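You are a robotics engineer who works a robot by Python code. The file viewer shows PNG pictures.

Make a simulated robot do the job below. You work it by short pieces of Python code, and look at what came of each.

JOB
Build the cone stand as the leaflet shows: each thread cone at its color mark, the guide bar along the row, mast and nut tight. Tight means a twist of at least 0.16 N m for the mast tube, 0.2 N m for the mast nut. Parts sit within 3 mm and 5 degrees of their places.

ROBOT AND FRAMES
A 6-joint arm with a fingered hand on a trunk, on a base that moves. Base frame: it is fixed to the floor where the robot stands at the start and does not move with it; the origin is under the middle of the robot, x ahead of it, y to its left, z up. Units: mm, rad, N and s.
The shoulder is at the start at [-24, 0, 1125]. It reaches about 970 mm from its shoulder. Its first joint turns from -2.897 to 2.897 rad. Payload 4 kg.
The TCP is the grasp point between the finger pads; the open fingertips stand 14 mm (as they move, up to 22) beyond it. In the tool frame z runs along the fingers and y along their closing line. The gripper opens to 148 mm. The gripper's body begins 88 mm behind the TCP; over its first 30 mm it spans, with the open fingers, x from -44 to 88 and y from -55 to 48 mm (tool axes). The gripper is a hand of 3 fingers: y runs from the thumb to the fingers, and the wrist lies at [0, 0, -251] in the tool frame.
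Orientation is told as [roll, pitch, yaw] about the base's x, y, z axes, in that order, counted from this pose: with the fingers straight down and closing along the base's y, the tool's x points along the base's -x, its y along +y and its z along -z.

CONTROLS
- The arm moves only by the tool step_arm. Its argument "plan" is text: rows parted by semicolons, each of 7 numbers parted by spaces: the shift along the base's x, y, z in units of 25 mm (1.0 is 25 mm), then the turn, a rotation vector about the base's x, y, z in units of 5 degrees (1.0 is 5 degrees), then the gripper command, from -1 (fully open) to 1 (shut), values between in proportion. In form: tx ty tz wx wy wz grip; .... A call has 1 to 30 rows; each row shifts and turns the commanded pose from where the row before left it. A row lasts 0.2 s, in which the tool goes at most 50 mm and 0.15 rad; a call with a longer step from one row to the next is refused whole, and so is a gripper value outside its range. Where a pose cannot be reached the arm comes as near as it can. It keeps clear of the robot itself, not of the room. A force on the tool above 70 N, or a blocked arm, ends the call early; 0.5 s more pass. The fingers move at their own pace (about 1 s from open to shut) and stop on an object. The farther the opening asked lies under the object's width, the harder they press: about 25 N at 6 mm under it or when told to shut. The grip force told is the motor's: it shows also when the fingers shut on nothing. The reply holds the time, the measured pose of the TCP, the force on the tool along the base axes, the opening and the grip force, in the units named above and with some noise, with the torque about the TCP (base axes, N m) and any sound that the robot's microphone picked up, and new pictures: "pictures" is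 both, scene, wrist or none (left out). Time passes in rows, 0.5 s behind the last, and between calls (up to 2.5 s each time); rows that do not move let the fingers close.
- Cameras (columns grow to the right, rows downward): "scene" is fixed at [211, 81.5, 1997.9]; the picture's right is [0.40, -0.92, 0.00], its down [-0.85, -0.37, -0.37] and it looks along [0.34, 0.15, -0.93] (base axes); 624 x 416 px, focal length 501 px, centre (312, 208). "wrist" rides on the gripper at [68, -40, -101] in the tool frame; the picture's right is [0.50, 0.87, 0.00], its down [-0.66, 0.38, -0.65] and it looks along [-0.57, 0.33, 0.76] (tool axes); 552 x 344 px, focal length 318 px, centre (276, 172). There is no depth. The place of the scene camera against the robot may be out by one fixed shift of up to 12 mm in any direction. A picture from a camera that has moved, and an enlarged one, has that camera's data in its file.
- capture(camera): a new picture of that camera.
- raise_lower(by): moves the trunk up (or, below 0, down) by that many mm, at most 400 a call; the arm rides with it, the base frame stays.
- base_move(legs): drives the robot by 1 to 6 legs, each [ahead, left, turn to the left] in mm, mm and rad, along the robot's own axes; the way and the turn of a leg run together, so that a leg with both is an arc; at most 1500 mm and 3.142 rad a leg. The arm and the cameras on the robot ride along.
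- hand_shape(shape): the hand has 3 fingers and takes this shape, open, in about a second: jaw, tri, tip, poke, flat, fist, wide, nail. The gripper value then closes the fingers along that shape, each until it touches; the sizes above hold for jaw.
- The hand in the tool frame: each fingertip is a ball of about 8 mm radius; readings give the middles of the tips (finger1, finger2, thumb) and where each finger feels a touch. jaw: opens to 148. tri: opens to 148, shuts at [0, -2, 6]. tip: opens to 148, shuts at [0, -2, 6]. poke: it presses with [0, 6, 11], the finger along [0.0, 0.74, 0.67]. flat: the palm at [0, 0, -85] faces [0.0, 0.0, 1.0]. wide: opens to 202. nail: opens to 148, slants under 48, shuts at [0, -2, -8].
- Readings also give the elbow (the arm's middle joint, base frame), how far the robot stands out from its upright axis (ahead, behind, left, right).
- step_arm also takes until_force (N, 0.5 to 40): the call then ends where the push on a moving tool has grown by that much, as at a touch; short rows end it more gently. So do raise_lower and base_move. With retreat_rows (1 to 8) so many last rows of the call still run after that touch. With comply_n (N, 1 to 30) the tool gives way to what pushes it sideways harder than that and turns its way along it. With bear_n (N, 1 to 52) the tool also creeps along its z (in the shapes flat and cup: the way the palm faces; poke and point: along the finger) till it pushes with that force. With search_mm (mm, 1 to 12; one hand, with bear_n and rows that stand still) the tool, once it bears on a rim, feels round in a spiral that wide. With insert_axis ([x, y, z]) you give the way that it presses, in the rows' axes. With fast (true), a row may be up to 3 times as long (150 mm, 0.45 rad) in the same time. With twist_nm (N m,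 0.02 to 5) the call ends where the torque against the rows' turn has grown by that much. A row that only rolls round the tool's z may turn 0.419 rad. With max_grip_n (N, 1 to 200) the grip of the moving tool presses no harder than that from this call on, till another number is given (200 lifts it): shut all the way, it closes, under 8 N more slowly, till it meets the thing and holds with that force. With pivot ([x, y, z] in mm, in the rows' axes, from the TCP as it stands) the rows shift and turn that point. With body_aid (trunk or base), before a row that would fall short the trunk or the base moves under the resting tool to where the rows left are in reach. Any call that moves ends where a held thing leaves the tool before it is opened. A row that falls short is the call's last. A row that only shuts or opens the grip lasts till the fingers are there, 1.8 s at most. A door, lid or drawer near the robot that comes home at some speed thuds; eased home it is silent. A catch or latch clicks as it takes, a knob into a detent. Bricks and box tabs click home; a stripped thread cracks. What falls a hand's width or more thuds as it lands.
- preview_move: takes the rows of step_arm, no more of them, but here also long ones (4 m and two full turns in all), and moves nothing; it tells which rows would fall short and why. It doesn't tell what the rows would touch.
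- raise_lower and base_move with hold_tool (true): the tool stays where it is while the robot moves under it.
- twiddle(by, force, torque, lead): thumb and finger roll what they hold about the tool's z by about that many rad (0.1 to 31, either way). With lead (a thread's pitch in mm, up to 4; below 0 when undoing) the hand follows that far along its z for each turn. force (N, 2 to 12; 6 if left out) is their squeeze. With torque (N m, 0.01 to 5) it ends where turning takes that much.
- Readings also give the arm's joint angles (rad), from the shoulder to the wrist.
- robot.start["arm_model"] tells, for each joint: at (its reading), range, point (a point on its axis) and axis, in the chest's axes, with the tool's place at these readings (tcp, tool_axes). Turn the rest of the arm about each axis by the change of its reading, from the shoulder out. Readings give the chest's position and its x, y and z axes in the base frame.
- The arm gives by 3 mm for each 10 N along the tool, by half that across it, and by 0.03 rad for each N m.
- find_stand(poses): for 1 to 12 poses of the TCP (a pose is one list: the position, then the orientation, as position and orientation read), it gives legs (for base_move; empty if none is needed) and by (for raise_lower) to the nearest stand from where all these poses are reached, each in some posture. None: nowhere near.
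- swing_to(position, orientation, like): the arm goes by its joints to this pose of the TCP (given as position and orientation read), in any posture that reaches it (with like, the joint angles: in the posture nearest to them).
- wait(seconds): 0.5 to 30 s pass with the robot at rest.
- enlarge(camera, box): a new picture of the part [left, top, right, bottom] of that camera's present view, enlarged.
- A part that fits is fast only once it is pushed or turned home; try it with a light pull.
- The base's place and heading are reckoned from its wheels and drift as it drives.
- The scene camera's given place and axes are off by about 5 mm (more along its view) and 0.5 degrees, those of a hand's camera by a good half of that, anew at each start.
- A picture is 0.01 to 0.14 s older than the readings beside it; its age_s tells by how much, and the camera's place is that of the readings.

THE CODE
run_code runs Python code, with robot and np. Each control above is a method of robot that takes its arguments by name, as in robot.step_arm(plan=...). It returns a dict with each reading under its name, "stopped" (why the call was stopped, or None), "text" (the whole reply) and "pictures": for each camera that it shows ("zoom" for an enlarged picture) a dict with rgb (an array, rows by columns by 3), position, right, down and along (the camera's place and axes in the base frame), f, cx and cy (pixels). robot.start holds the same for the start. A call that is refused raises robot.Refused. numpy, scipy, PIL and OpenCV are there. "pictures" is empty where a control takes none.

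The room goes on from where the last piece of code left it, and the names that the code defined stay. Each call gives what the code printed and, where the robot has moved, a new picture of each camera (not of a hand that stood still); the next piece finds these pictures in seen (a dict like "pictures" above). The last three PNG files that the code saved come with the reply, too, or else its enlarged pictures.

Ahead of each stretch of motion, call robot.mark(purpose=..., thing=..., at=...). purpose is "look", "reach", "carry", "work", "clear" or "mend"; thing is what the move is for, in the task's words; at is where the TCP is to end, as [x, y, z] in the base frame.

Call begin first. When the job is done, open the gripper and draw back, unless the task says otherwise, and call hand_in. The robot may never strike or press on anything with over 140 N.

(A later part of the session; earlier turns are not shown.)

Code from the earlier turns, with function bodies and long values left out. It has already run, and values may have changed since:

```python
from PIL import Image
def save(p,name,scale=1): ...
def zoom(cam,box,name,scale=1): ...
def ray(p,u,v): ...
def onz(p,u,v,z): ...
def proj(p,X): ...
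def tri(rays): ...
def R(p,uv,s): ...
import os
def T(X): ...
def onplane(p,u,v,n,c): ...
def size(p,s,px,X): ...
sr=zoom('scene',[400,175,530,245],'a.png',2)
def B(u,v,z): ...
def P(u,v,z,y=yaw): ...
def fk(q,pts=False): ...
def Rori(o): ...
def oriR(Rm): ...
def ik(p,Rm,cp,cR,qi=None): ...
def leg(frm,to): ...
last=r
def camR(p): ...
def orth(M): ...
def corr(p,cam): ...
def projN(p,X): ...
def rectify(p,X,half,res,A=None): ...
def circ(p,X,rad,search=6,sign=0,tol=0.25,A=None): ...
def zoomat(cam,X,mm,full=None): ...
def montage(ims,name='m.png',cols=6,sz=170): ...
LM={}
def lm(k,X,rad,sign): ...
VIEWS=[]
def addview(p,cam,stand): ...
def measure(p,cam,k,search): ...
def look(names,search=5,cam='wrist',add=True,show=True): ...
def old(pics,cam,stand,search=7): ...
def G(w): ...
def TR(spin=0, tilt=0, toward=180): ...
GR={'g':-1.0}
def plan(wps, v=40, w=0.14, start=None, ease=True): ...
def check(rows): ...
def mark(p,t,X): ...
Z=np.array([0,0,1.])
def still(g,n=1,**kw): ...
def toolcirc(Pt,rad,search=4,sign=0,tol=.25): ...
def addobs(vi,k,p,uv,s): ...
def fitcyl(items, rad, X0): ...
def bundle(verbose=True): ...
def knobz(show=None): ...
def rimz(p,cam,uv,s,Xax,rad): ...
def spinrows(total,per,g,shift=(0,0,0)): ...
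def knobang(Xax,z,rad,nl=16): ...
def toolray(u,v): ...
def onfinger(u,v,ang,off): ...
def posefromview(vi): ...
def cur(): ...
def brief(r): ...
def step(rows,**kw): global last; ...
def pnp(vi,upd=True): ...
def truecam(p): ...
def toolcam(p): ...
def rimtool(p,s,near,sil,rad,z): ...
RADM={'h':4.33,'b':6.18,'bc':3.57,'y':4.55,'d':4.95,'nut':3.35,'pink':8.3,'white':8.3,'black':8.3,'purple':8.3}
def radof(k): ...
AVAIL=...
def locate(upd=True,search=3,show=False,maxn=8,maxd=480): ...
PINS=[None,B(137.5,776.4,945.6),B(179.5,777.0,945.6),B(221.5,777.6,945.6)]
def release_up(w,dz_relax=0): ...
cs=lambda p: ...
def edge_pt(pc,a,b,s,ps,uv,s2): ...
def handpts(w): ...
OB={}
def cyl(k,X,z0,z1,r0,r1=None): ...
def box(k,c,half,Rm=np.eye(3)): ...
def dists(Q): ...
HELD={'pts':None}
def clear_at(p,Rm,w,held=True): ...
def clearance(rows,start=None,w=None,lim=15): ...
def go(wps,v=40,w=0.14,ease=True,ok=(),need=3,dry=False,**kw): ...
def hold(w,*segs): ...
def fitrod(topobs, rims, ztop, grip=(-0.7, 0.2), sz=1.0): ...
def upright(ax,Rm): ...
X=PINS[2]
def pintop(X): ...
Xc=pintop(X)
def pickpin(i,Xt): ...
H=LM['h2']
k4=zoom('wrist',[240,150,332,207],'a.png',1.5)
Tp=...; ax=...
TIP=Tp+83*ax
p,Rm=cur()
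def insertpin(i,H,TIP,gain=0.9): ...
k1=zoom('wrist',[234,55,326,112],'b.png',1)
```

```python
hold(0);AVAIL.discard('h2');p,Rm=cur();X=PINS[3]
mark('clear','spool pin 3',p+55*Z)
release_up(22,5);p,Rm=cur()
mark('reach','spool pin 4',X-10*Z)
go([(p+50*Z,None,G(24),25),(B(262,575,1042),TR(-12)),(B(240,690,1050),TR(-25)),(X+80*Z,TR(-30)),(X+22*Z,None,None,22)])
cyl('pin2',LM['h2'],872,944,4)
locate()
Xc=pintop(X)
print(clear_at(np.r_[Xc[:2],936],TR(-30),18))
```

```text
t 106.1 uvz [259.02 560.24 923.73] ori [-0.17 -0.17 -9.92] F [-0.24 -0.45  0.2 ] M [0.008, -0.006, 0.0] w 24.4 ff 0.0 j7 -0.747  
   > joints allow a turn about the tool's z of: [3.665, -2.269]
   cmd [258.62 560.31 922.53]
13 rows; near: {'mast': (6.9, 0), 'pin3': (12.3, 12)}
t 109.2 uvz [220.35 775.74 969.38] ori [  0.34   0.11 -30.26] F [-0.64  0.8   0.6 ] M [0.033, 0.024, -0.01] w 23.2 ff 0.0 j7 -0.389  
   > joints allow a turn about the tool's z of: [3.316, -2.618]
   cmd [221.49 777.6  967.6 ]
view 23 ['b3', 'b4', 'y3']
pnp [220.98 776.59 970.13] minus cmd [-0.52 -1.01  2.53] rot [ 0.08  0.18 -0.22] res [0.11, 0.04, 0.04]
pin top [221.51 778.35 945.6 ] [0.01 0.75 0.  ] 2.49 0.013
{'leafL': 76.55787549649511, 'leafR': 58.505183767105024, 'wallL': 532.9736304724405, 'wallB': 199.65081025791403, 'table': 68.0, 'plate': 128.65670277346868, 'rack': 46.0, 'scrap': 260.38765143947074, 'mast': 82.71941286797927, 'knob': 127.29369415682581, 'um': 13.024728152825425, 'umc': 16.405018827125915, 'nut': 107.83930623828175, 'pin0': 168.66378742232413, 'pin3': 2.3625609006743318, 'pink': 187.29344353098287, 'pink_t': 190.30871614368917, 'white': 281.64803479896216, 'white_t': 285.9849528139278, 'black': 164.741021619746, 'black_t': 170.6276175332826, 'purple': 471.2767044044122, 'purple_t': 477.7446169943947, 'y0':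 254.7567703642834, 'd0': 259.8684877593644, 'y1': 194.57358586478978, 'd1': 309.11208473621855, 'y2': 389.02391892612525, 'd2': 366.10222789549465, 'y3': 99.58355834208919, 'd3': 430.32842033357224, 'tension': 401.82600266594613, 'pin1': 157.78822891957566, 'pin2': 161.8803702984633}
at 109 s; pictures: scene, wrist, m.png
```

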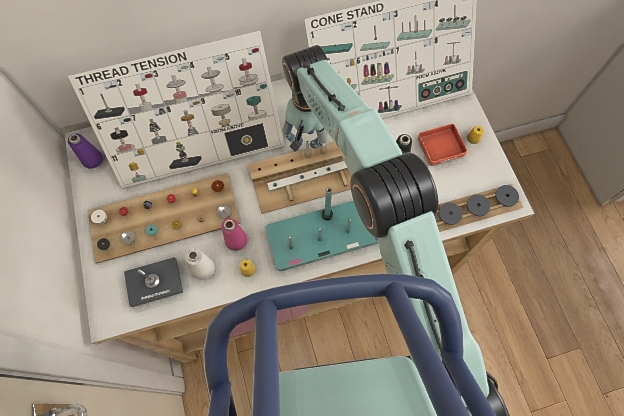

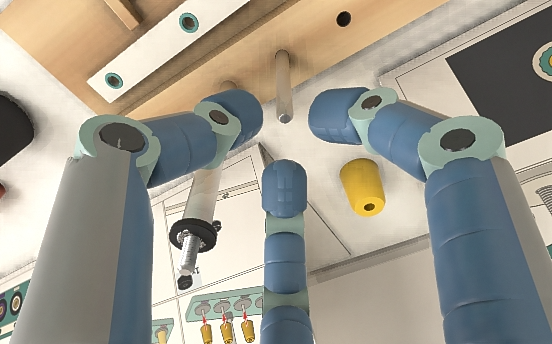

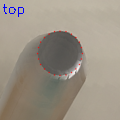

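```python
Xg=np.r_[Xc[:2],936]+B(-0.15,-0.25,0);OB.pop('pin3')
go([(Xg,TR(-30),G(18))],v=18)
still(1,max_grip_n=15);hold(4,(-6,70,4))
p,Rm=cur();H=LM['h3']
mark('carry','spool pin 4',H+63*Z)
go([(p+20*Z,None,None,10),(p+55*Z,None,None,25),(B(222,765,1030),),(B(285,680,1044),TR(-20)),(B(326,575,1020),TR(-10)),(np.r_[H[:2],992],None,None,25),(np.r_[H[:2],958],None,None,18)],v=35,ok=('rack',))
locate()
k4=zoom('wrist',[240,130,332,187],'a.png',1.5)
k1=zoom('wrist',[234,50,326,107],'b.png',1.5)
```

```text
2 rows; near: {'um': (13.0, 1)}
t 110.1 uvz [221.31 778.02 934.25] ori [  0.23   0.11 -30.26] F [-0.17  0.27  0.1 ] M [-0.022, 0.005, -0.03] w 18.3 ff 0.0 j7 -0.393  
   > joints allow a turn about the tool's z of: [3.316, -2.618]
   cmd [221.37 778.1  936.  ]
t 111.3 uvz [221.27 778.18 934.54] ori [  0.23   0.11 -30.26] F [-0.91 -0.15 -0.5 ] M [0.013, 0.015, -0.01] w 2.4 ff 10.4 j7 -0.393  
   > mean force: [-0.03, -0.11, 0.45]
   > touch: [[3.1, 2.5, 6.5], [-3.4, 3.1, 6.1], [-1.1, -3.4, 5.9]]
   > joints allow a turn about the tool's z of: [3.316, -2.618]
   cmd [221.37 778.1  936.  ]
16 rows; near: {'rack': (-11.1, 0), 'table': (10.9, 0), 'plate': (12.0, 15), 'umc': (13.9, 3), 'um': (14.0, 0)}
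t 115.0 uvz [329.41 561.48 956.07] ori [ -0.11   0.06 -10.15] F [-0.   -0.78  0.4 ] M [-0.017, 0.027, -0.02] w 2.4 ff 10.7 j7 -0.956  
   > touch: [[1.9, 1.2, 5.6], [-4.1, 2.3, 6.3], [-1.8, -3.2, 5.8]]
   > joints allow a turn about the tool's z of: [3.84, -1.92]
   cmd [329.01 560.69 958.  ]
view 24 ['h3', 'd0', 'b3']
pnp [329.12 560.61 956.6 ] minus cmd [ 0.1  -0.08 -1.4 ] rot [-0.07  0.03  0.01] res [0.09, 0.03, 0.09]
at 115 s; pictures: scene, wrist, a.png, b.png
```

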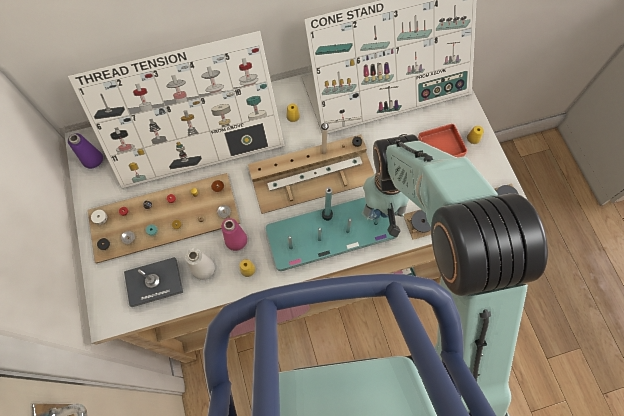

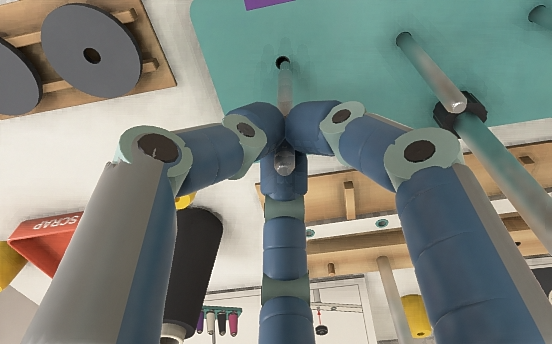

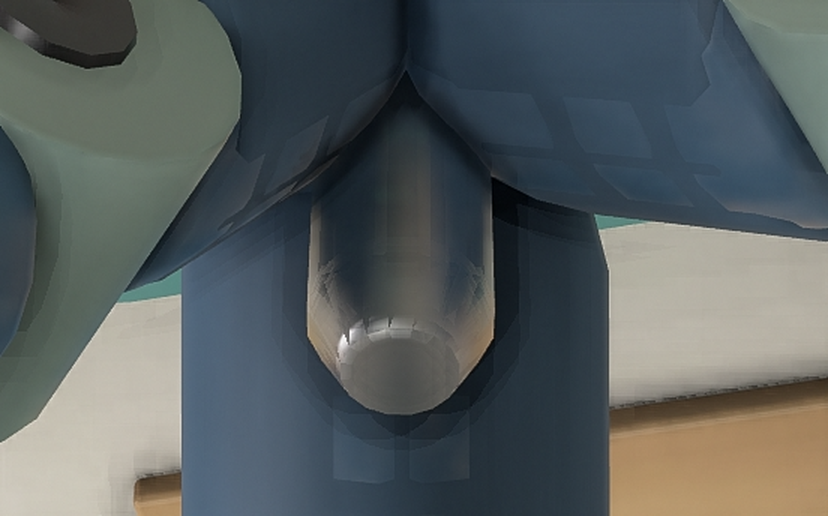

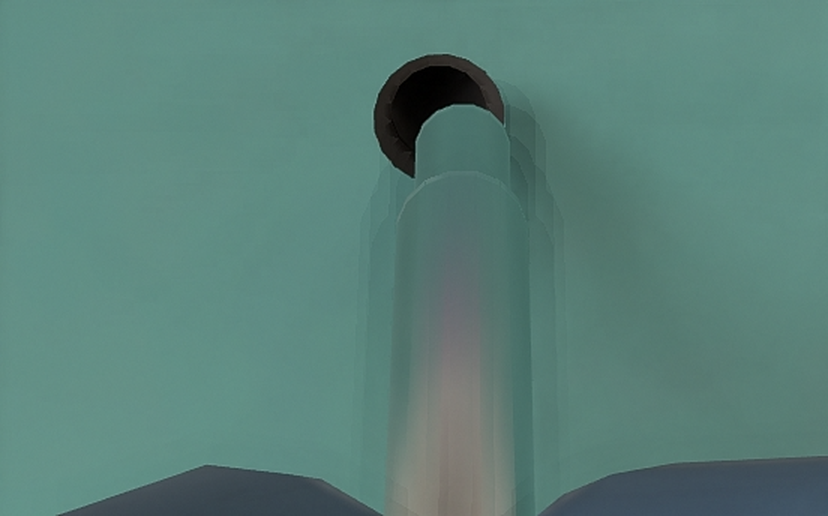

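```python
Tp,ax=fitrod((k4,1.5,(398,372)),[(k1,1.5,(463,171),[(397,245),(528,245)],3.9,71.7),(k1,1.5,(463,104),[(415,155),(510,155)],2.9,83)],-11)
TIP=Tp+83*ax;p,Rm=cur();print('tip',TIP,T(p+Rm@TIP-H))
Rn=upright(ax,Rm);pn=H+6*Z-Rn@TIP;print(T(pn-p))
go([(pn,Rn)],v=6,ok=('plate',),ease=False)
locate()
p,Rm=cur();print('tip-hole',T(p+Rm@TIP-H))
k1=zoom('wrist',[234,50,326,107],'b.png',1.5)
```

```text
top [ -2.2    0.46 -11.55] tilt deg [ 4.23 -0.76] res [0.0, -0.2, 0.1, 0.9, -0.8, -0.2, -0.7, 0.5, -0.1, -0.4, 0.1, -0.6]
tip [ 3.9  -0.64 71.21] [-1.95 -3.57 13.52]
[-0.74 -1.16 -7.42]
2 rows; near: {'plate': (3.4, 1)}
t 115.8 uvz [329.15 559.47 948.68] ori [  0.92  -4.41 -10.09] F [-0.26 -0.31 -0.7 ] M [0.005, 0.022, 0.02] w 2.7 ff 10.2 j7 -0.88  
   > touch: [[2.4, 2.5, 6.1], [-4.1, 3.3, 5.7], [-1.0, -4.5, 5.8]]
   > joints allow a turn about the tool's z of: [3.84, -2.094]
   cmd [328.38 559.45 949.18]
view 25 ['h3', 'd0', 'b3', 'y3']
pnp [329.12 559.27 949.2 ] minus cmd [ 0.74 -0.18  0.03] rot [0.17 0.09 0.01] res [0.05, 0.02, 0.03, 0.01]
tip-hole [0.63 0.03 6.03]
at 116 s; pictures: scene, wrist, b.png
```

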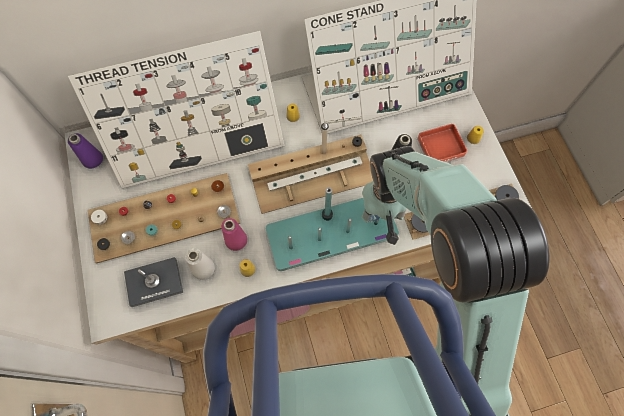

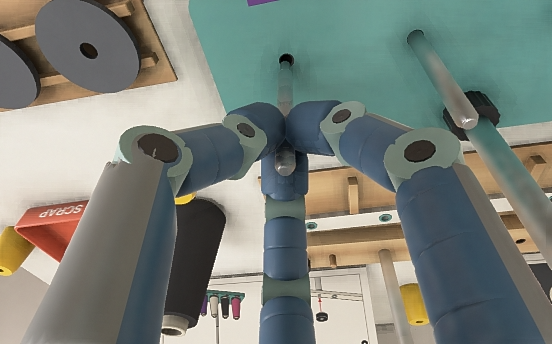

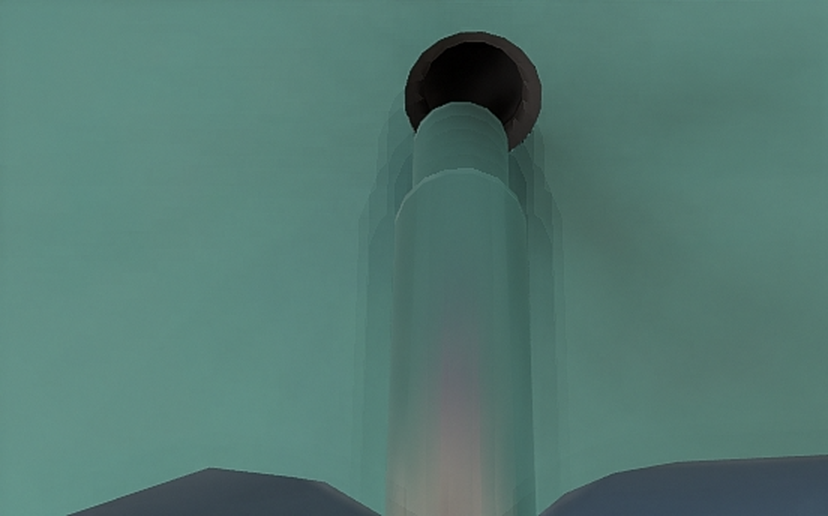

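```python
ok=insertpin(3,H,TIP);print(ok)
k1=zoom('wrist',[234,50,326,107],'b.png',1)
k2=zoom('wrist',[0,0,200,140],'a.png',2)
```

```text
t 117.3 uvz [327.81 559.7  941.1 ] ori [  0.92  -4.41 -10.09] F [ 0.75 -0.5  -3.5 ] M [-0.015, 0.013, -0.01] w 2.7 ff 14.8 j7 -0.874 STOP stopped in row 4: the force on the tool changed by as much as was asked; the commanded pose now lies on the row's line, as far along as the tool got
   > touch: [[2.9, 1.7, 6.1], [-3.8, 2.7, 6.0], [-1.2, -2.5, 5.8]]
   > joints allow a turn about the tool's z of: [3.84, -2.094]
   cmd [328.56 559.25 941.1 ]
depth 2.1
False
at 117 s; pictures: scene, wrist, b.png, a.png
```

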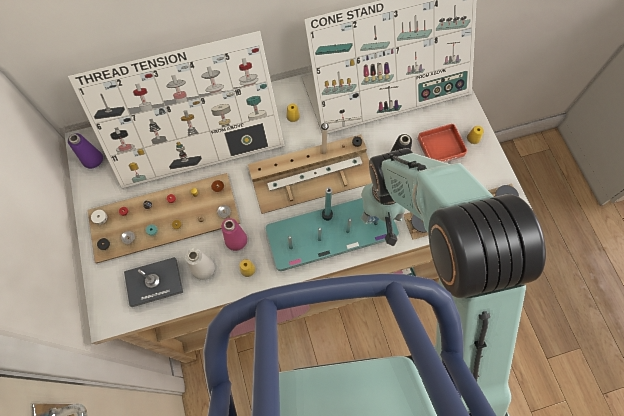

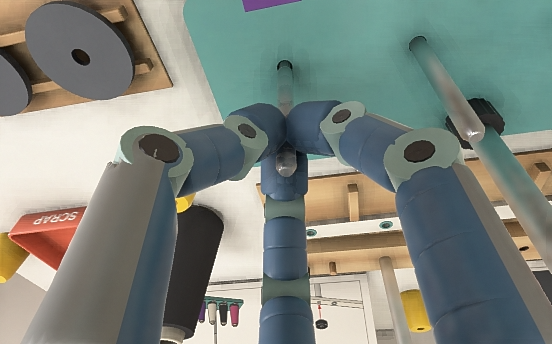

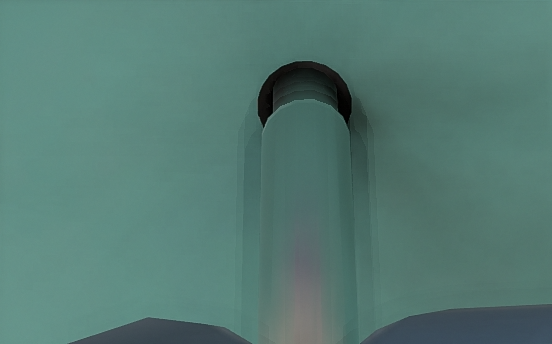

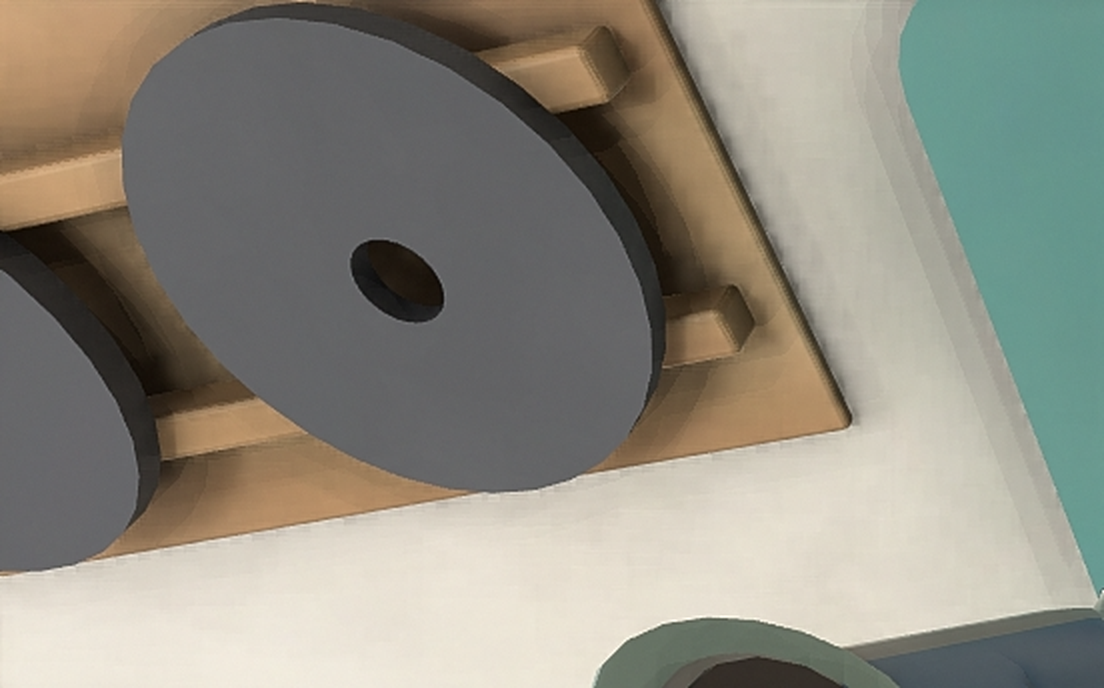

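```python
pc=corr(truecam(k2),'wrist')
D0,rad,e,dbg=circ(pc,LM['d0'],4.95,3);print(T(D0-LM['d0']),rad)
for k,uv in {'front rail near':(578,42),'front rail far':(603,103),'back rail near':(718,292),'back rail far':(740,350)}.items(): print(k,T(onz(pc,uv[0]/2,uv[1]/2,863.8)-D0))
print('disc bottom',rimz(k2,'wrist',(0,0),2,LM['d0'],27.7) if False else '')
r=step([[0,0,-1.5/25,0,0,0,1]]*9,until_force=16,max_grip_n=25)
k1=zoom('wrist',[234,50,326,107],'b.png',1)
os.remove('a.png') if os.path.exists('a.png') else None
```

```text
[ 0.28 -0.16  0.  ] 4.927635016839955
front rail near [-31.97 -19.14  -4.  ]
front rail far [-31.39 -13.03  -4.  ]
back rail near [-33.76   8.91  -4.  ]
back rail far [-32.98  16.18  -4.  ]
disc bottom 
t 119.6 uvz [327.99 559.34 933.25] ori [ 1.15 -4.64 -9.92] F [-0.6   0.37 10.2 ] M [-0.014, -0.001, -0.01] w 3.0 ff 25.4 j7 -0.871  
   > touch: [[3.1, 3.8, 5.0], [-4.7, 2.8, 4.6], [-1.3, -1.9, 4.8]]
   > joints allow a turn about the tool's z of: [3.84, -2.094]
   > heard: snap
   cmd [328.56 559.25 927.6 ]
at 120 s; pictures: scene, wrist, b.png
```

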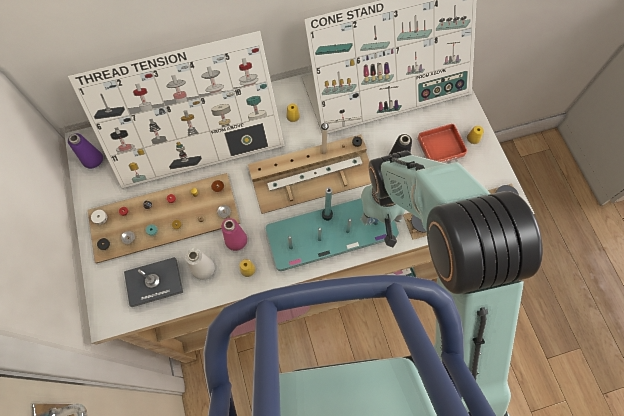

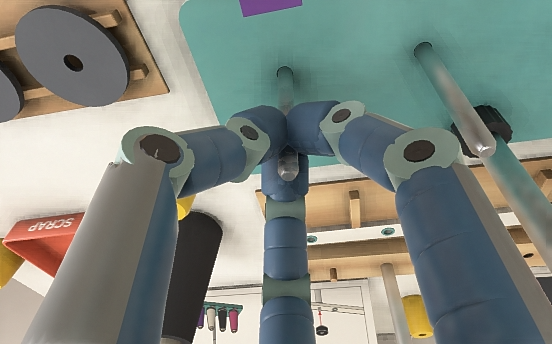

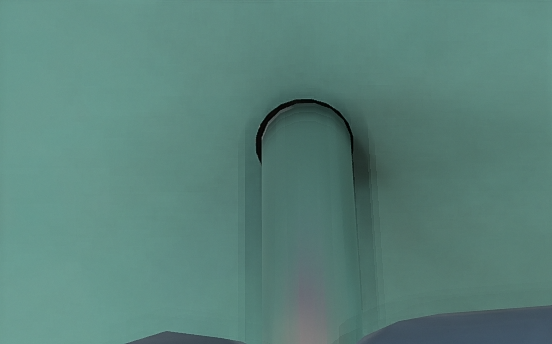

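```python
srr=corr(sr,'scene')
for k,uv in {'back L':(85,508),'back 12':(330,437),'back 23':(605,362),'back 34':(870,284),'front L':(130,616),'front 12':(372,547),'front 23':(645,470),'front 34':(920,391)}.items(): print(k,T(onz(srr,uv[0]/2,uv[1]/2,863.8)))
hold(0);AVAIL.discard('h3');p,Rm=cur();X=LM['d0']
mark('clear','spool pin 4',p+45*Z)
release_up(22,5);p,Rm=cur()
mark('reach','disc 1',X+4*Z)
go([(p+36*Z,None,G(26),25),(B(385,550,975),TR(-20),G(55)),(X+75*Z,TR(-27),G(68)),(X+38*Z,None,None,22)])
cyl('pin3',LM['h3'],872,944,4)
locate()
```

```text
back L [410.64 551.29 863.8 ]
back 12 [476.51 552.66 863.8 ]
back 23 [550.84 553.01 863.8 ]
back 34 [623.95 554.83 863.8 ]
front L [411.71 521.22 863.8 ]
front 12 [476.07 522.11 863.8 ]
front 23 [549.45 522.92 863.8 ]
front 34 [624.42 524.11 863.8 ]
t 120.5 uvz [328.73 560.44 933.3 ] ori [ 0.92 -4.35 -9.98] F [ 0.41 -0.6  -0.1 ] M [0.013, 0.015, 0.01] w 23.9 ff 0.2 j7 -0.873  
   > joints allow a turn about the tool's z of: [3.84, -2.094]
   cmd [328.56 559.25 932.6 ]
8 rows; near: {}
t 122.5 uvz [439.84 536.48 904.65] ori [ -0.29   0.11 -26.65] F [ 0.19  0.23 -0.6 ] M [-0.046, -0.04, -0.02] w 66.2 ff 0.0 j7 -0.986  
   > joints allow a turn about the tool's z of: [4.014, -1.92]
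   cmd [441.32 537.52 905.8 ]
view 26 ['d0', 'd1', 'y1']
pnp [439.54 535.66 905.4 ] minus cmd [-1.78 -1.85 -0.4 ] rot [-0.27 -0.08  0.29] res [0.03, 0.0, 0.02]
at 123 s; pictures: scene, wrist, 448_zoom.png, 449_zoom.png, 450_zoom.png
```

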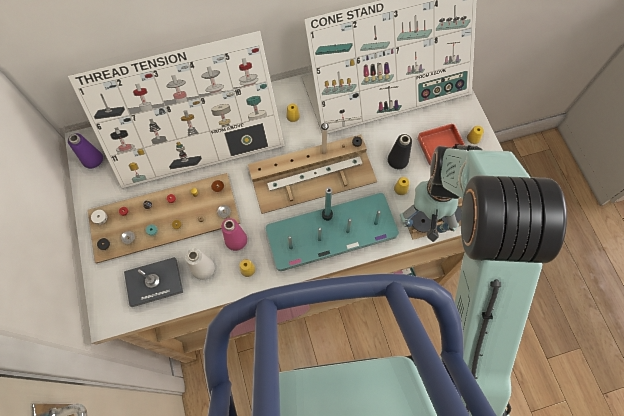

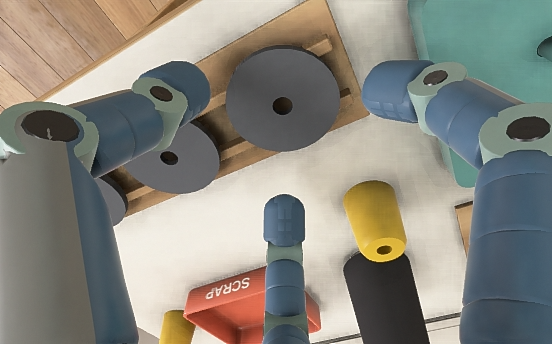

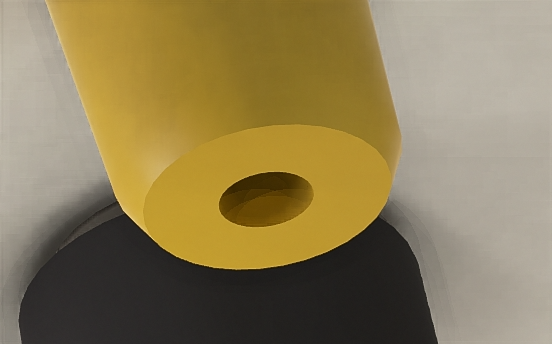

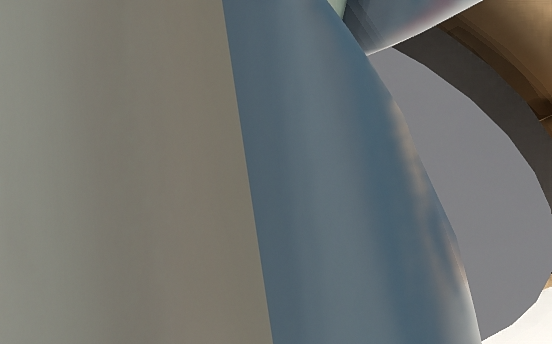

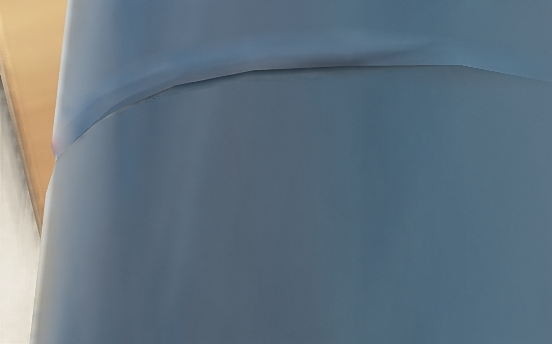

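```python
_locate=locate
def locate(**kw):
    vi=_locate(**kw);Image.new('RGB',(8,8)).save('z.png');return vi
OB.pop('d0');Xg=np.r_[LM['d0'][:2],871.8]
go([(Xg+14*Z,TR(-27.8),None,12),(Xg,None,None,5)],ease=False,ok=('table',),until_force=3)
locate()
p,Rm=cur();print('disc in tool',Rm.T@(LM['d0']-p),last['fingertips'])
k3=zoom('scene',[385,185,489,254],'a.png',1.5)
```

```text
5 rows; near: {'table': (3.8, 4)}
t 124.3 uvz [441.73 539.66 873.48] ori [  0.    -0.34 -28.26] F [0.3  0.67 0.6 ] M [-0.013, -0.015, -0.01] w 66.2 ff 0.1 j7 -0.976  
   > joints allow a turn about the tool's z of: [4.014, -1.92]
   cmd [441.32 537.52 871.8 ]
view 27 ['d0', 'd1']
pnp [442.11 539.32 873.64] minus cmd [0.79 1.8  1.84] rot [ 0.03 -0.21 -0.38] res [0.02, 0.02]
disc in tool [ 1.64 -1.1   5.84] [[35.6, 20.1, 5.6], [-36.0, 20.9, 6.3], [0.3, -41.4, 5.2]]
at 124 s; pictures: scene, wrist, z.png, a.png
```

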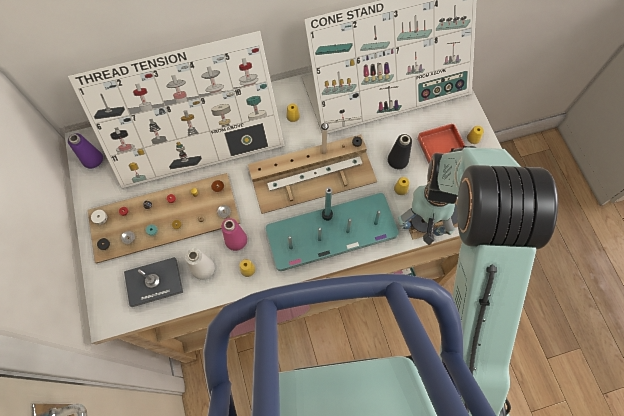

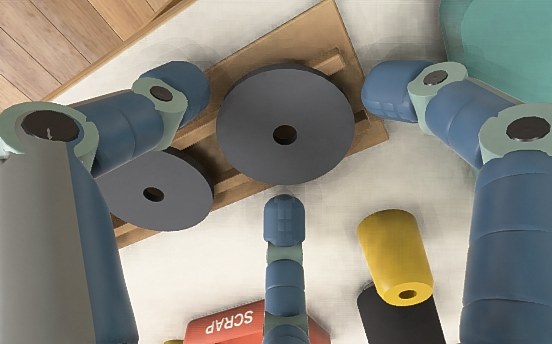

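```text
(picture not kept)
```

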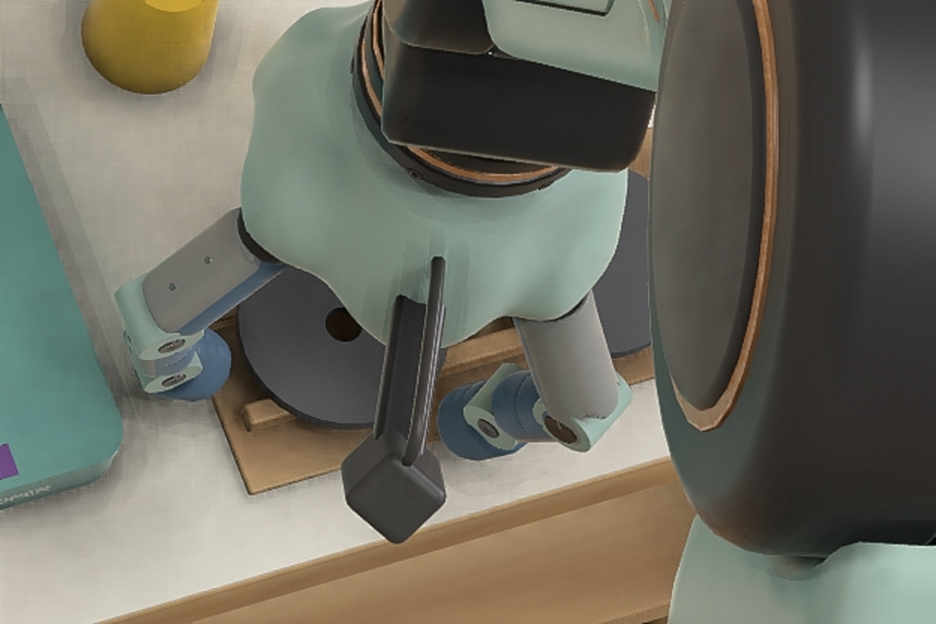

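```python
def locate(**kw):
    vi=_locate(**kw);return vi
step([list(B(-0.6,-1.4,-2.2)/25)+[0,0,0,G(64)],[0,0,0,0,0,0,G(64)]],until_force=3)
still(1,max_grip_n=10)
print(last['fingertips'])
```

```text
t 125.0 uvz [440.55 538.54 870.7 ] ori [  0.    -0.34 -28.26] F [ 0.19  0.23 -0.7 ] M [0.0, 0.0, 0.0] w 63.9 ff 0.0 j7 -0.974  
   > joints allow a turn about the tool's z of: [4.014, -1.92]
   cmd [441.51 537.92 871.44]
t 126.3 uvz [440.62 538.63 870.71] ori [  0.    -0.34 -28.26] F [0.06 0.08 0.2 ] M [-0.026, 0.047, -0.02] w 50.1 ff 9.9 j7 -0.974  
   > mean force: [-0.02, 0.11, 0.01]
   > touch: [[24.5, 14.2, 4.1], [-24.4, 15.5, 5.6], [0.3, -24.7, 4.7]]
   > joints allow a turn about the tool's z of: [4.014, -1.92]
   cmd [441.51 537.92 871.44]
[[29.3, 16.7, 5.2], [-28.9, 16.9, 5.3], [0.2, -29.9, 4.9]]
at 126 s; pictures: scene, wrist
```

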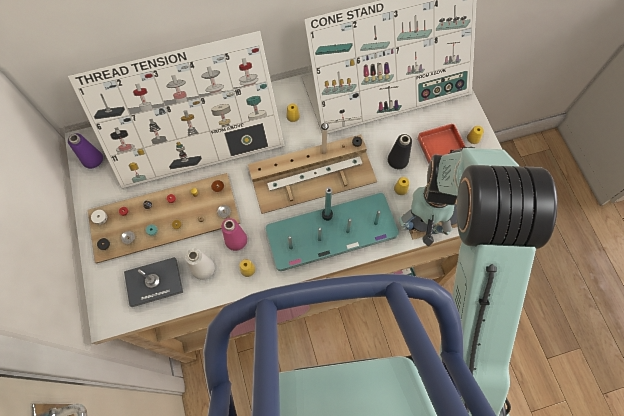

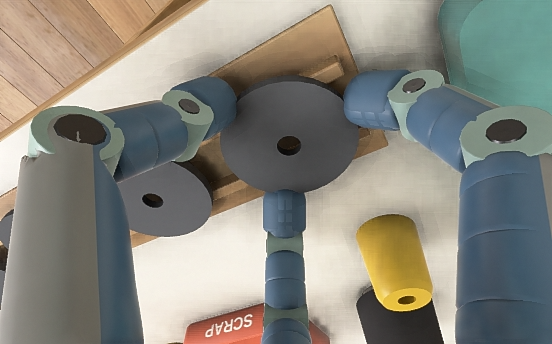

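```python
for i in range(4): lm(f't{i}',LM[f'h{i}']+71.7*Z,2.45,0)
RADM['t']=2.49
look(['t0','t1','t2','t3'],cam='scene',search=1.5,add=False)
AVAIL|={'t0','t1','t2','t3'};AVAIL.discard('d0')
def holddisc():
    HELD['w']=50;HELD['pts']=np.array([[r_*np.cos(a),r_*np.sin(a),6,2.5] for r_ in(14,25.5) for a in np.linspace(0,2*np.pi,24,endpoint=False)])
holddisc()
p,Rm=cur();H=LM['t3']
mark('carry','disc 1',LM['h3']+16*Z)
go([(p+15*Z,None,None,12),(B(425,540,945),TR(-22)),(B(360,556,990),TR(-5)),(H+42*Z,TR(0),None,25),(H+17*Z,None,None,15)],v=35,ok=('table','plate','d1'))
locate(upd=False,show=True)
def discpose():
    full=robot.capture(camera='wrist')['pictures']['wrist']
    zp=robot.enlarge(camera='wrist',box=[200,60,380,200])['pictures']['zoom'];tc=toolcam(zp);A=(np.array([1.,0,0]),np.array([0,1.,0]))
    c1,r1,e1_,d1=circ(tc,np.array([0,1,3.6]),4.95,5,0,A=A)
    print('hole',c1,round(r1,2),round(e1_,3));save(zp,'a.png',1.5);return c1,r1
c1,r1=discpose()
```

```text
28 t0 d(u,v) [0.91, 1.05] r 2.17 e 0.02
28 t1 d(u,v) [0.62, 0.71] r 2.24 e 0.03
28 t2 d(u,v) [1.28, 1.77] r 2.17 e 0.02
28 t3 d(u,v) [-0.19, 1.76] r 2.18 e 0.02
10 rows; near: {'table': (5.0, 0), 'pin3': (12.0, 9), 'd1': (14.9, 0)}
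t 128.8 uvz [328.96 561.43 959.14] ori [0.29 0.06 0.16] F [-0.69 -0.2  -0.6 ] M [0.037, -0.018, -0.01] w 50.1 ff 9.4 j7 -1.143  
   > touch: [[23.5, 16.2, 4.3], [-24.1, 15.4, 5.0], [0.2, -25.1, 4.2]]
   > joints allow a turn about the tool's z of: [4.014, -1.745]
   cmd [329.01 560.68 960.57]
view 29 ['y1', 'b3', 'bc', 'b2']
pnp [329.76 561.5  960.36] minus cmd [ 0.75  0.82 -0.21] rot [0.13 0.26 0.22] res [0.06, 0.04, 0.03, 0.01]
hole [-0.88  2.5   3.6 ] 4.98 0.013
at 129 s; pictures: scene, wrist, m.png, a.png
```

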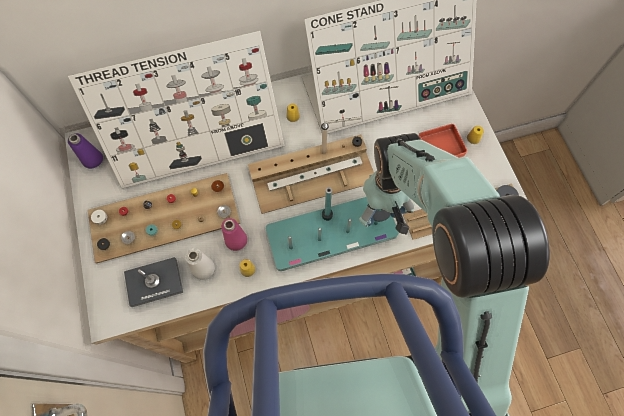

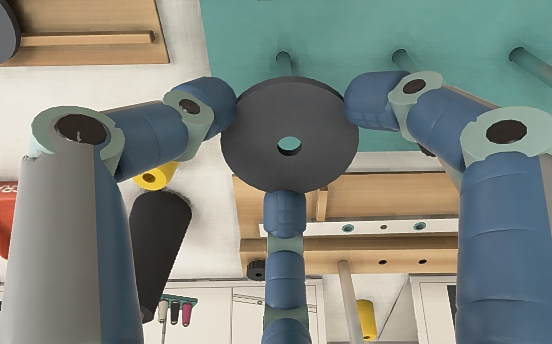

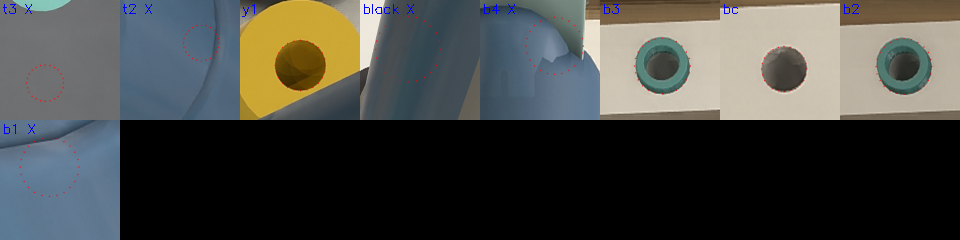

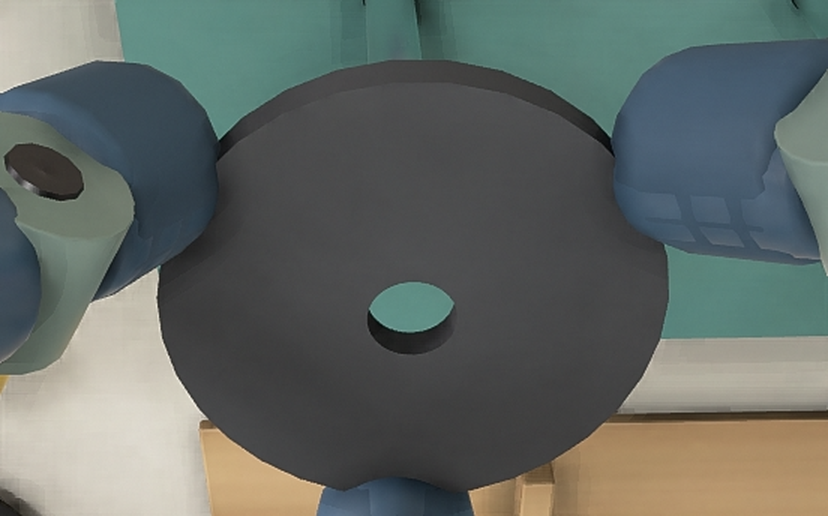

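```python
def thread_on(Ctool,Xtop,Xfoot,zend,vi,n1=4,force=2.5,v=12,below=8):
    p,Rm=cur();pt,Rt=posefromview(vi) if vi is not None else (p,Rm)
    c=(pt+Rt@Ctool+p+Rm@Ctool)/2;d=Xtop-c;hg=-d[2];d[2]=0;print('shift',T(d),'height',round(hg,1))
    rows=[list((d-2*Z)/25)+[0,0,0,GR['g']]];n=int(np.ceil((hg+below-2)/4));rows+=[[0,0,-(hg+below-2)/n/25,0,0,0,GR['g']]]*n
    r=step(rows,until_force=force)
    return r
vi=len(VIEWS)-1
r=thread_on(np.array([-0.4,2.3,7.]),LM['t3']+B(-0.2,0.9,1),LM['h3'],887,vi)
```

```text
shift [ 1.24 -1.01  0.  ] height 8.9
t 130.1 uvz [332.1  560.31 942.61] ori [ 0.29 -0.06  0.16] F [ 1.09 -0.26 -0.9 ] M [0.003, -0.028, -0.02] w 50.4 ff 9.5 j7 -1.148  
   > touch: [[23.0, 15.6, 5.1], [-23.8, 14.5, 5.2], [0.5, -25.0, 5.3]]
   > joints allow a turn about the tool's z of: [4.014, -1.745]
   cmd [330.25 559.67 943.67]
at 130 s; pictures: scene, wrist
```

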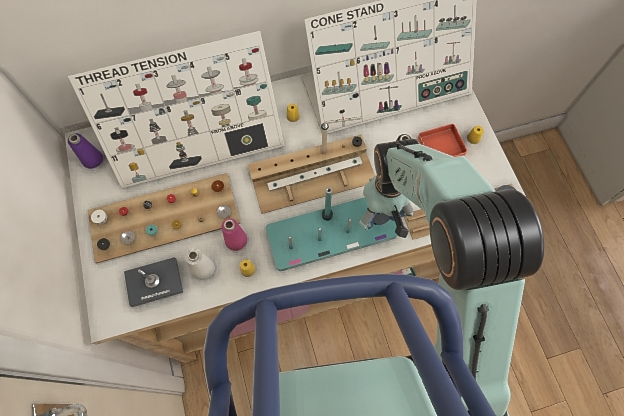

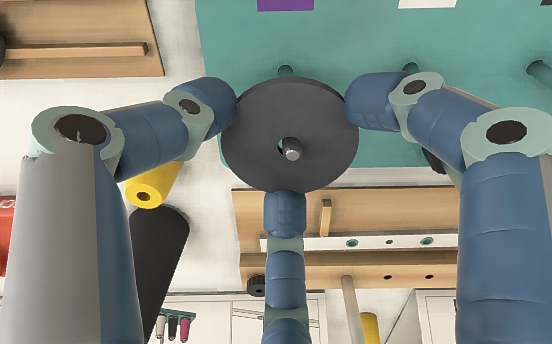

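```python
p,Rm=cur()
rows=[list(B(-0.9,-0.3,-14)/25)+[0,0,0,1],list(B(0,-0.3,-16)/25)+[0,0,0,1],list(B(0,0,-16)/25)+[0,0,0,1]]
step(rows)
step([[0,0,-3/25,0,0,0,1]]*5,until_force=2.5)
locate(upd=False,show=True)
```

```text
t 131.1 uvz [329.13 559.14 896.54] ori [0.29 0.06 0.16] F [-0.25  1.26 -0.9 ] M [0.0, 0.0, 0.03] w 50.4 ff 9.9 j7 -1.148  
   > touch: [[23.4, 15.9, 5.4], [-24.2, 15.4, 5.7], [-0.1, -24.2, 4.8]]
   > joints allow a turn about the tool's z of: [4.189, -1.745]
   cmd [329.35 559.07 897.67]
t 132.8 uvz [329.25 559.65 885.24] ori [0.4  0.   0.16] F [-0.22  0.83  0.2 ] M [0.041, 0.018, -0.05] w 50.4 ff 9.6 j7 -1.152 STOP stopped in row 5: the force on the tool changed by as much as was asked; the commanded pose now lies on the row's line, as far along as the tool got
   > touch: [[23.7, 16.4, 6.3], [-24.2, 15.1, 4.6], [0.4, -24.8, 4.7]]
   > joints allow a turn about the tool's z of: [4.189, -1.745]
   cmd [329.35 559.07 885.24]
view 30 ['b3', 'bc']
pnp [329.36 559.44 885.54] minus cmd [0.01 0.37 0.3 ] rot [0.14 0.34 0.14] res [0.11, 0.09]
at 133 s; pictures: scene, wrist, m.png
```

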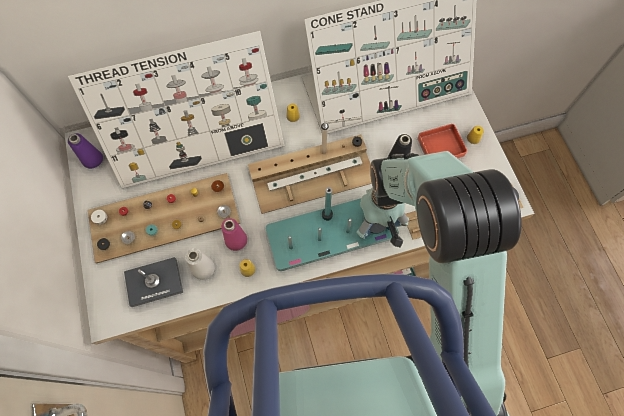

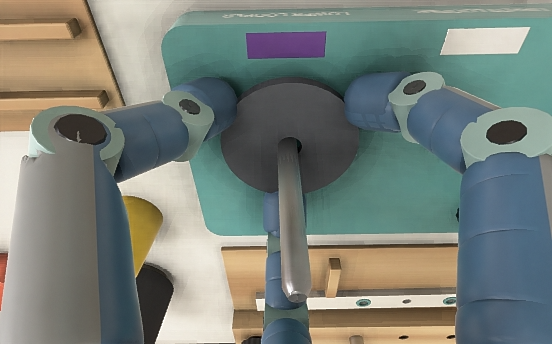

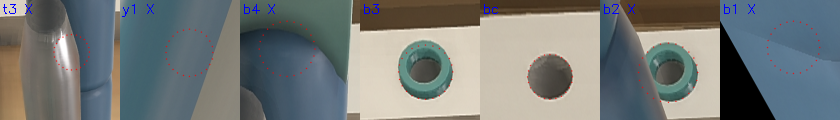

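```python
def railspin(X):
    u,v,_=T(X);vc=536.25+(u-36-411)*0.0145;return -30+np.degrees((v-vc)/35.7)
def drop_disc(name):
    p,Rm=cur();mark('clear',name,p+90*Z)
    step([[0,0,1/25,0,0,0,G(63)],[0,0,0,0,0,0,G(63)]]);hold(0)
def fetch_disc(i,via):
    X=LM[f'd{i}'];sp_=railspin(X);OB.pop(f'd{i}');mark('reach',f'disc {i+1}',np.r_[X[:2],871.3])
    go(via+[(X+75*Z,TR(sp_),G(67)),(X+35*Z,None,None,22),(X+16*Z,None,None,10)],ok=('plate','table'))
    locate(upd=False,show=True);vi=len(VIEWS)-1
    return X,vi
drop_disc('disc 1');p,Rm=cur()
X,vi=fetch_disc(1,[(p+45*Z,None,None,25),(p+90*Z,None,None,35),(B(430,548,985),TR(-15))])
cyl('disc3',LM['h3'],872,876,27.7)
```

```text
t 133.8 uvz [330.26 559.49 886.42] ori [ 0.29 -0.11  0.22] F [ 0.47  0.26 -0.8 ] M [0.001, -0.014, 0.01] w 64.7 ff 0.1 j7 -1.152  
   > joints allow a turn about the tool's z of: [4.189, -1.745]
   cmd [329.35 559.07 886.24]
14 rows; near: {'plate': (2.9, 0)}
t 136.8 uvz [511.92 539.87 884.05] ori [  0.46  -0.06 -28.26] F [-0.47 -0.26  0.  ] M [-0.023, 0.019, -0.01] w 65.4 ff 0.0 j7 -1.154  
   > joints allow a turn about the tool's z of: [4.189, -1.745]
   cmd [512.14 538.14 883.81]
view 31 ['d1', 'd2']
pnp [512.16 538.67 883.78] minus cmd [ 0.02  0.53 -0.02] rot [0.24 0.16 0.18] res [0.01, 0.02]
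at 137 s; pictures: scene, wrist, m.png
```

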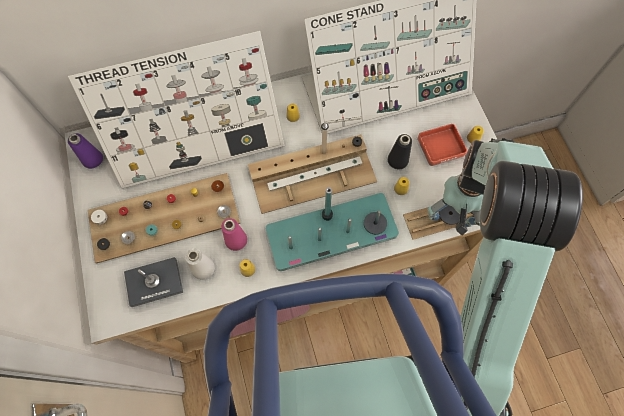

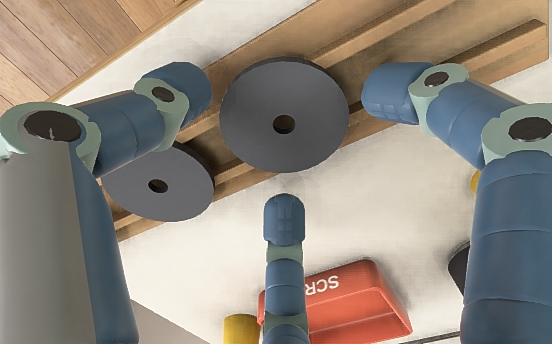

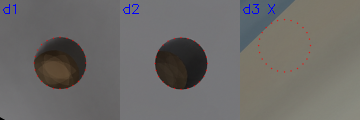

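```python
def grab_disc(i,X,vi):
    p,Rm=cur();pt,Rt=posefromview(vi);d=np.r_[X[:2],871.3]-(p+pt)/2
    r=step([list(d*[1,1,.4]/25)+[0,0,0,G(66)],list(d*[0,0,.35]/25)+[0,0,0,G(66)],list(d*[0,0,.25]/25)+[0,0,0,G(66)]],until_force=3)
    if r['stopped']: raise RuntimeError('touched')
    r=still(1,max_grip_n=10);AVAIL.discard(f'd{i}');holddisc()
    if not 47<r['grip_width']<54: raise RuntimeError('grip')
def discpose():
    zp=robot.enlarge(camera='wrist',box=[200,60,380,200])['pictures']['zoom'];tc=toolcam(zp);A=(np.array([1.,0,0]),np.array([0,1.,0]))
    c1,r1,e1_,d1=circ(tc,np.array([0,1,2.8]),4.95,5,0,A=A)
    print('hole',c1,round(r1,2),round(e1_,3));return np.r_[c1[:2],7.],r1
def carry_disc(i,j,spin,via):
    p,Rm=cur();H=LM[f't{j}'];mark('carry',f'disc {i+1}',LM[f'h{j}']+15*Z)
    go([(p+15*Z,None,None,12)]+via+[(H+42*Z,TR(spin),None,25),(H+17*Z,None,None,15)],v=38,ok=('table','plate'))
    vi=locate(upd=False,show=True);c,r1=discpose();return vi,c
grab_disc(1,X,vi)
vi,c=carry_disc(1,2,-4,[(B(480,542,960),TR(-22)),(B(340,556,995),TR(-6))])
```

```text
t 137.8 uvz [512.08 537.86 870.43] ori [  0.46  -0.06 -28.26] F [-0.83 -1.   -0.5 ] M [-0.015, 0.013, 0.04] w 65.4 ff 0.0 j7 -1.161  
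   > joints allow a turn about the tool's z of: [4.189, -1.745]
   cmd [512.13 537.88 871.31]
t 139.0 uvz [512.16 537.96 870.65] ori [  0.46  -0.06 -28.26] F [ 0.13 -0.63  0.2 ] M [0.001, -0.014, 0.02] w 51.1 ff 10.4 j7 -1.161  
   > mean force: [0.24, -0.11, 0.06]
   > touch: [[23.7, 15.6, 5.4], [-23.3, 15.3, 6.0], [-0.4, -26.3, 5.0]]
   > joints allow a turn about the tool's z of: [4.189, -1.745]
   cmd [512.13 537.88 871.31]
14 rows; near: {'table': (5.1, 0), 'pin2': (12.0, 13)}
t 142.3 uvz [259.45 559.47 961.03] ori [ 0.34 -0.11 -3.91] F [-0.87  0.21 -0.3 ] M [0.004, -0.042, 0.01] w 50.8 ff 10.2 j7 -0.874  
   > touch: [[23.7, 15.1, 4.0], [-23.3, 14.7, 4.6], [0.6, -25.3, 5.0]]
   > joints allow a turn about the tool's z of: [3.84, -2.094]
   cmd [259.03 559.51 960.5 ]
view 32 ['bc', 'b4', 'b1']
pnp [260.24 559.62 960.8 ] minus cmd [1.2  0.11 0.3 ] rot [0.24 0.3  0.12] res [0.03, 0.04, 0.07]
hole [0.22 0.94 2.8 ] 4.95 0.012
at 142 s; pictures: scene, wrist, m.png
```

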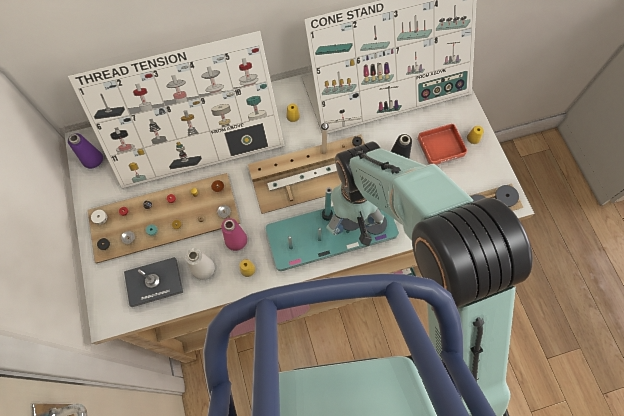

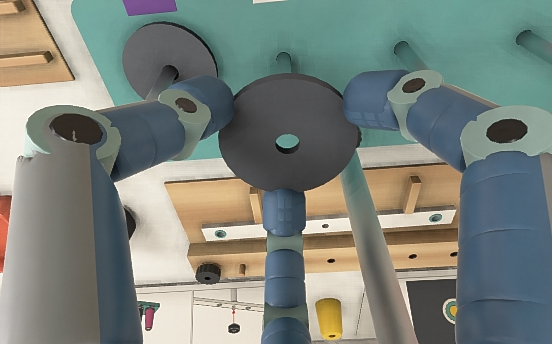

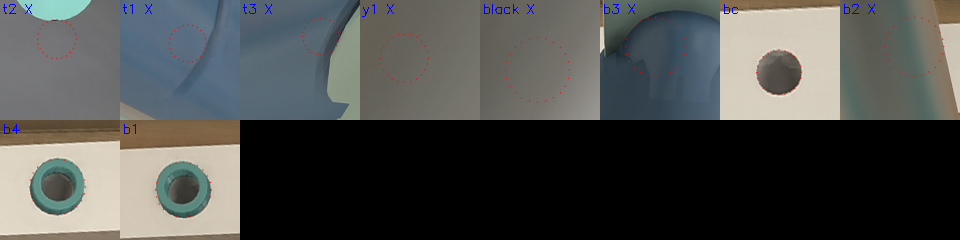

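```python
def slide_disc(j,c,vi,lean):
    H=LM[f'h{j}'];p,Rm=cur();pt,Rt=posefromview(vi) if vi is not None else (p,Rm)
    cw_=0.65*(pt+Rt@c)+0.35*(p+Rm@c);d=LM[f't{j}']+lean-cw_;d[2]=0;print('shift',T(d))
    g=GR['g'];n1=4;z1_=940.;rows=[list((d-3*Z)/25)+[0,0,0,g]]+[[0,0,(z1_-p[2]+3)/n1/25,0,0,0,g]]*n1
    n2=11;dz=(886.6-z1_);rows+=[list((-lean*[1,1,0]+dz*Z)/n2/25)+[0,0,0,g]]*n2
    print(clearance(rows))
    return step(rows,until_force=4)
r=slide_disc(2,c,vi,B(0.9,0.9,0))
```

```text
shift [1.05 0.46 0.  ]
{'plate': (-1.4, 15), 'pin2': (6.4, 4), 'mast': (9.1, 10), 'disc3': (9.5, 15), 'pin1': (10.8, 14)}
t 146.0 uvz [259.61 559.76 886.66] ori [ 0.34 -0.11 -3.91] F [ 0.29 -0.9  -0.3 ] M [-0.014, -0.001, 0.01] w 50.4 ff 10.2 j7 -0.871  
   > touch: [[24.0, 15.6, 5.4], [-23.3, 15.2, 5.7], [0.1, -24.7, 4.2]]
   > joints allow a turn about the tool's z of: [3.84, -2.094]
   cmd [259.18 559.07 886.59]
at 146 s; pictures: scene, wrist
```

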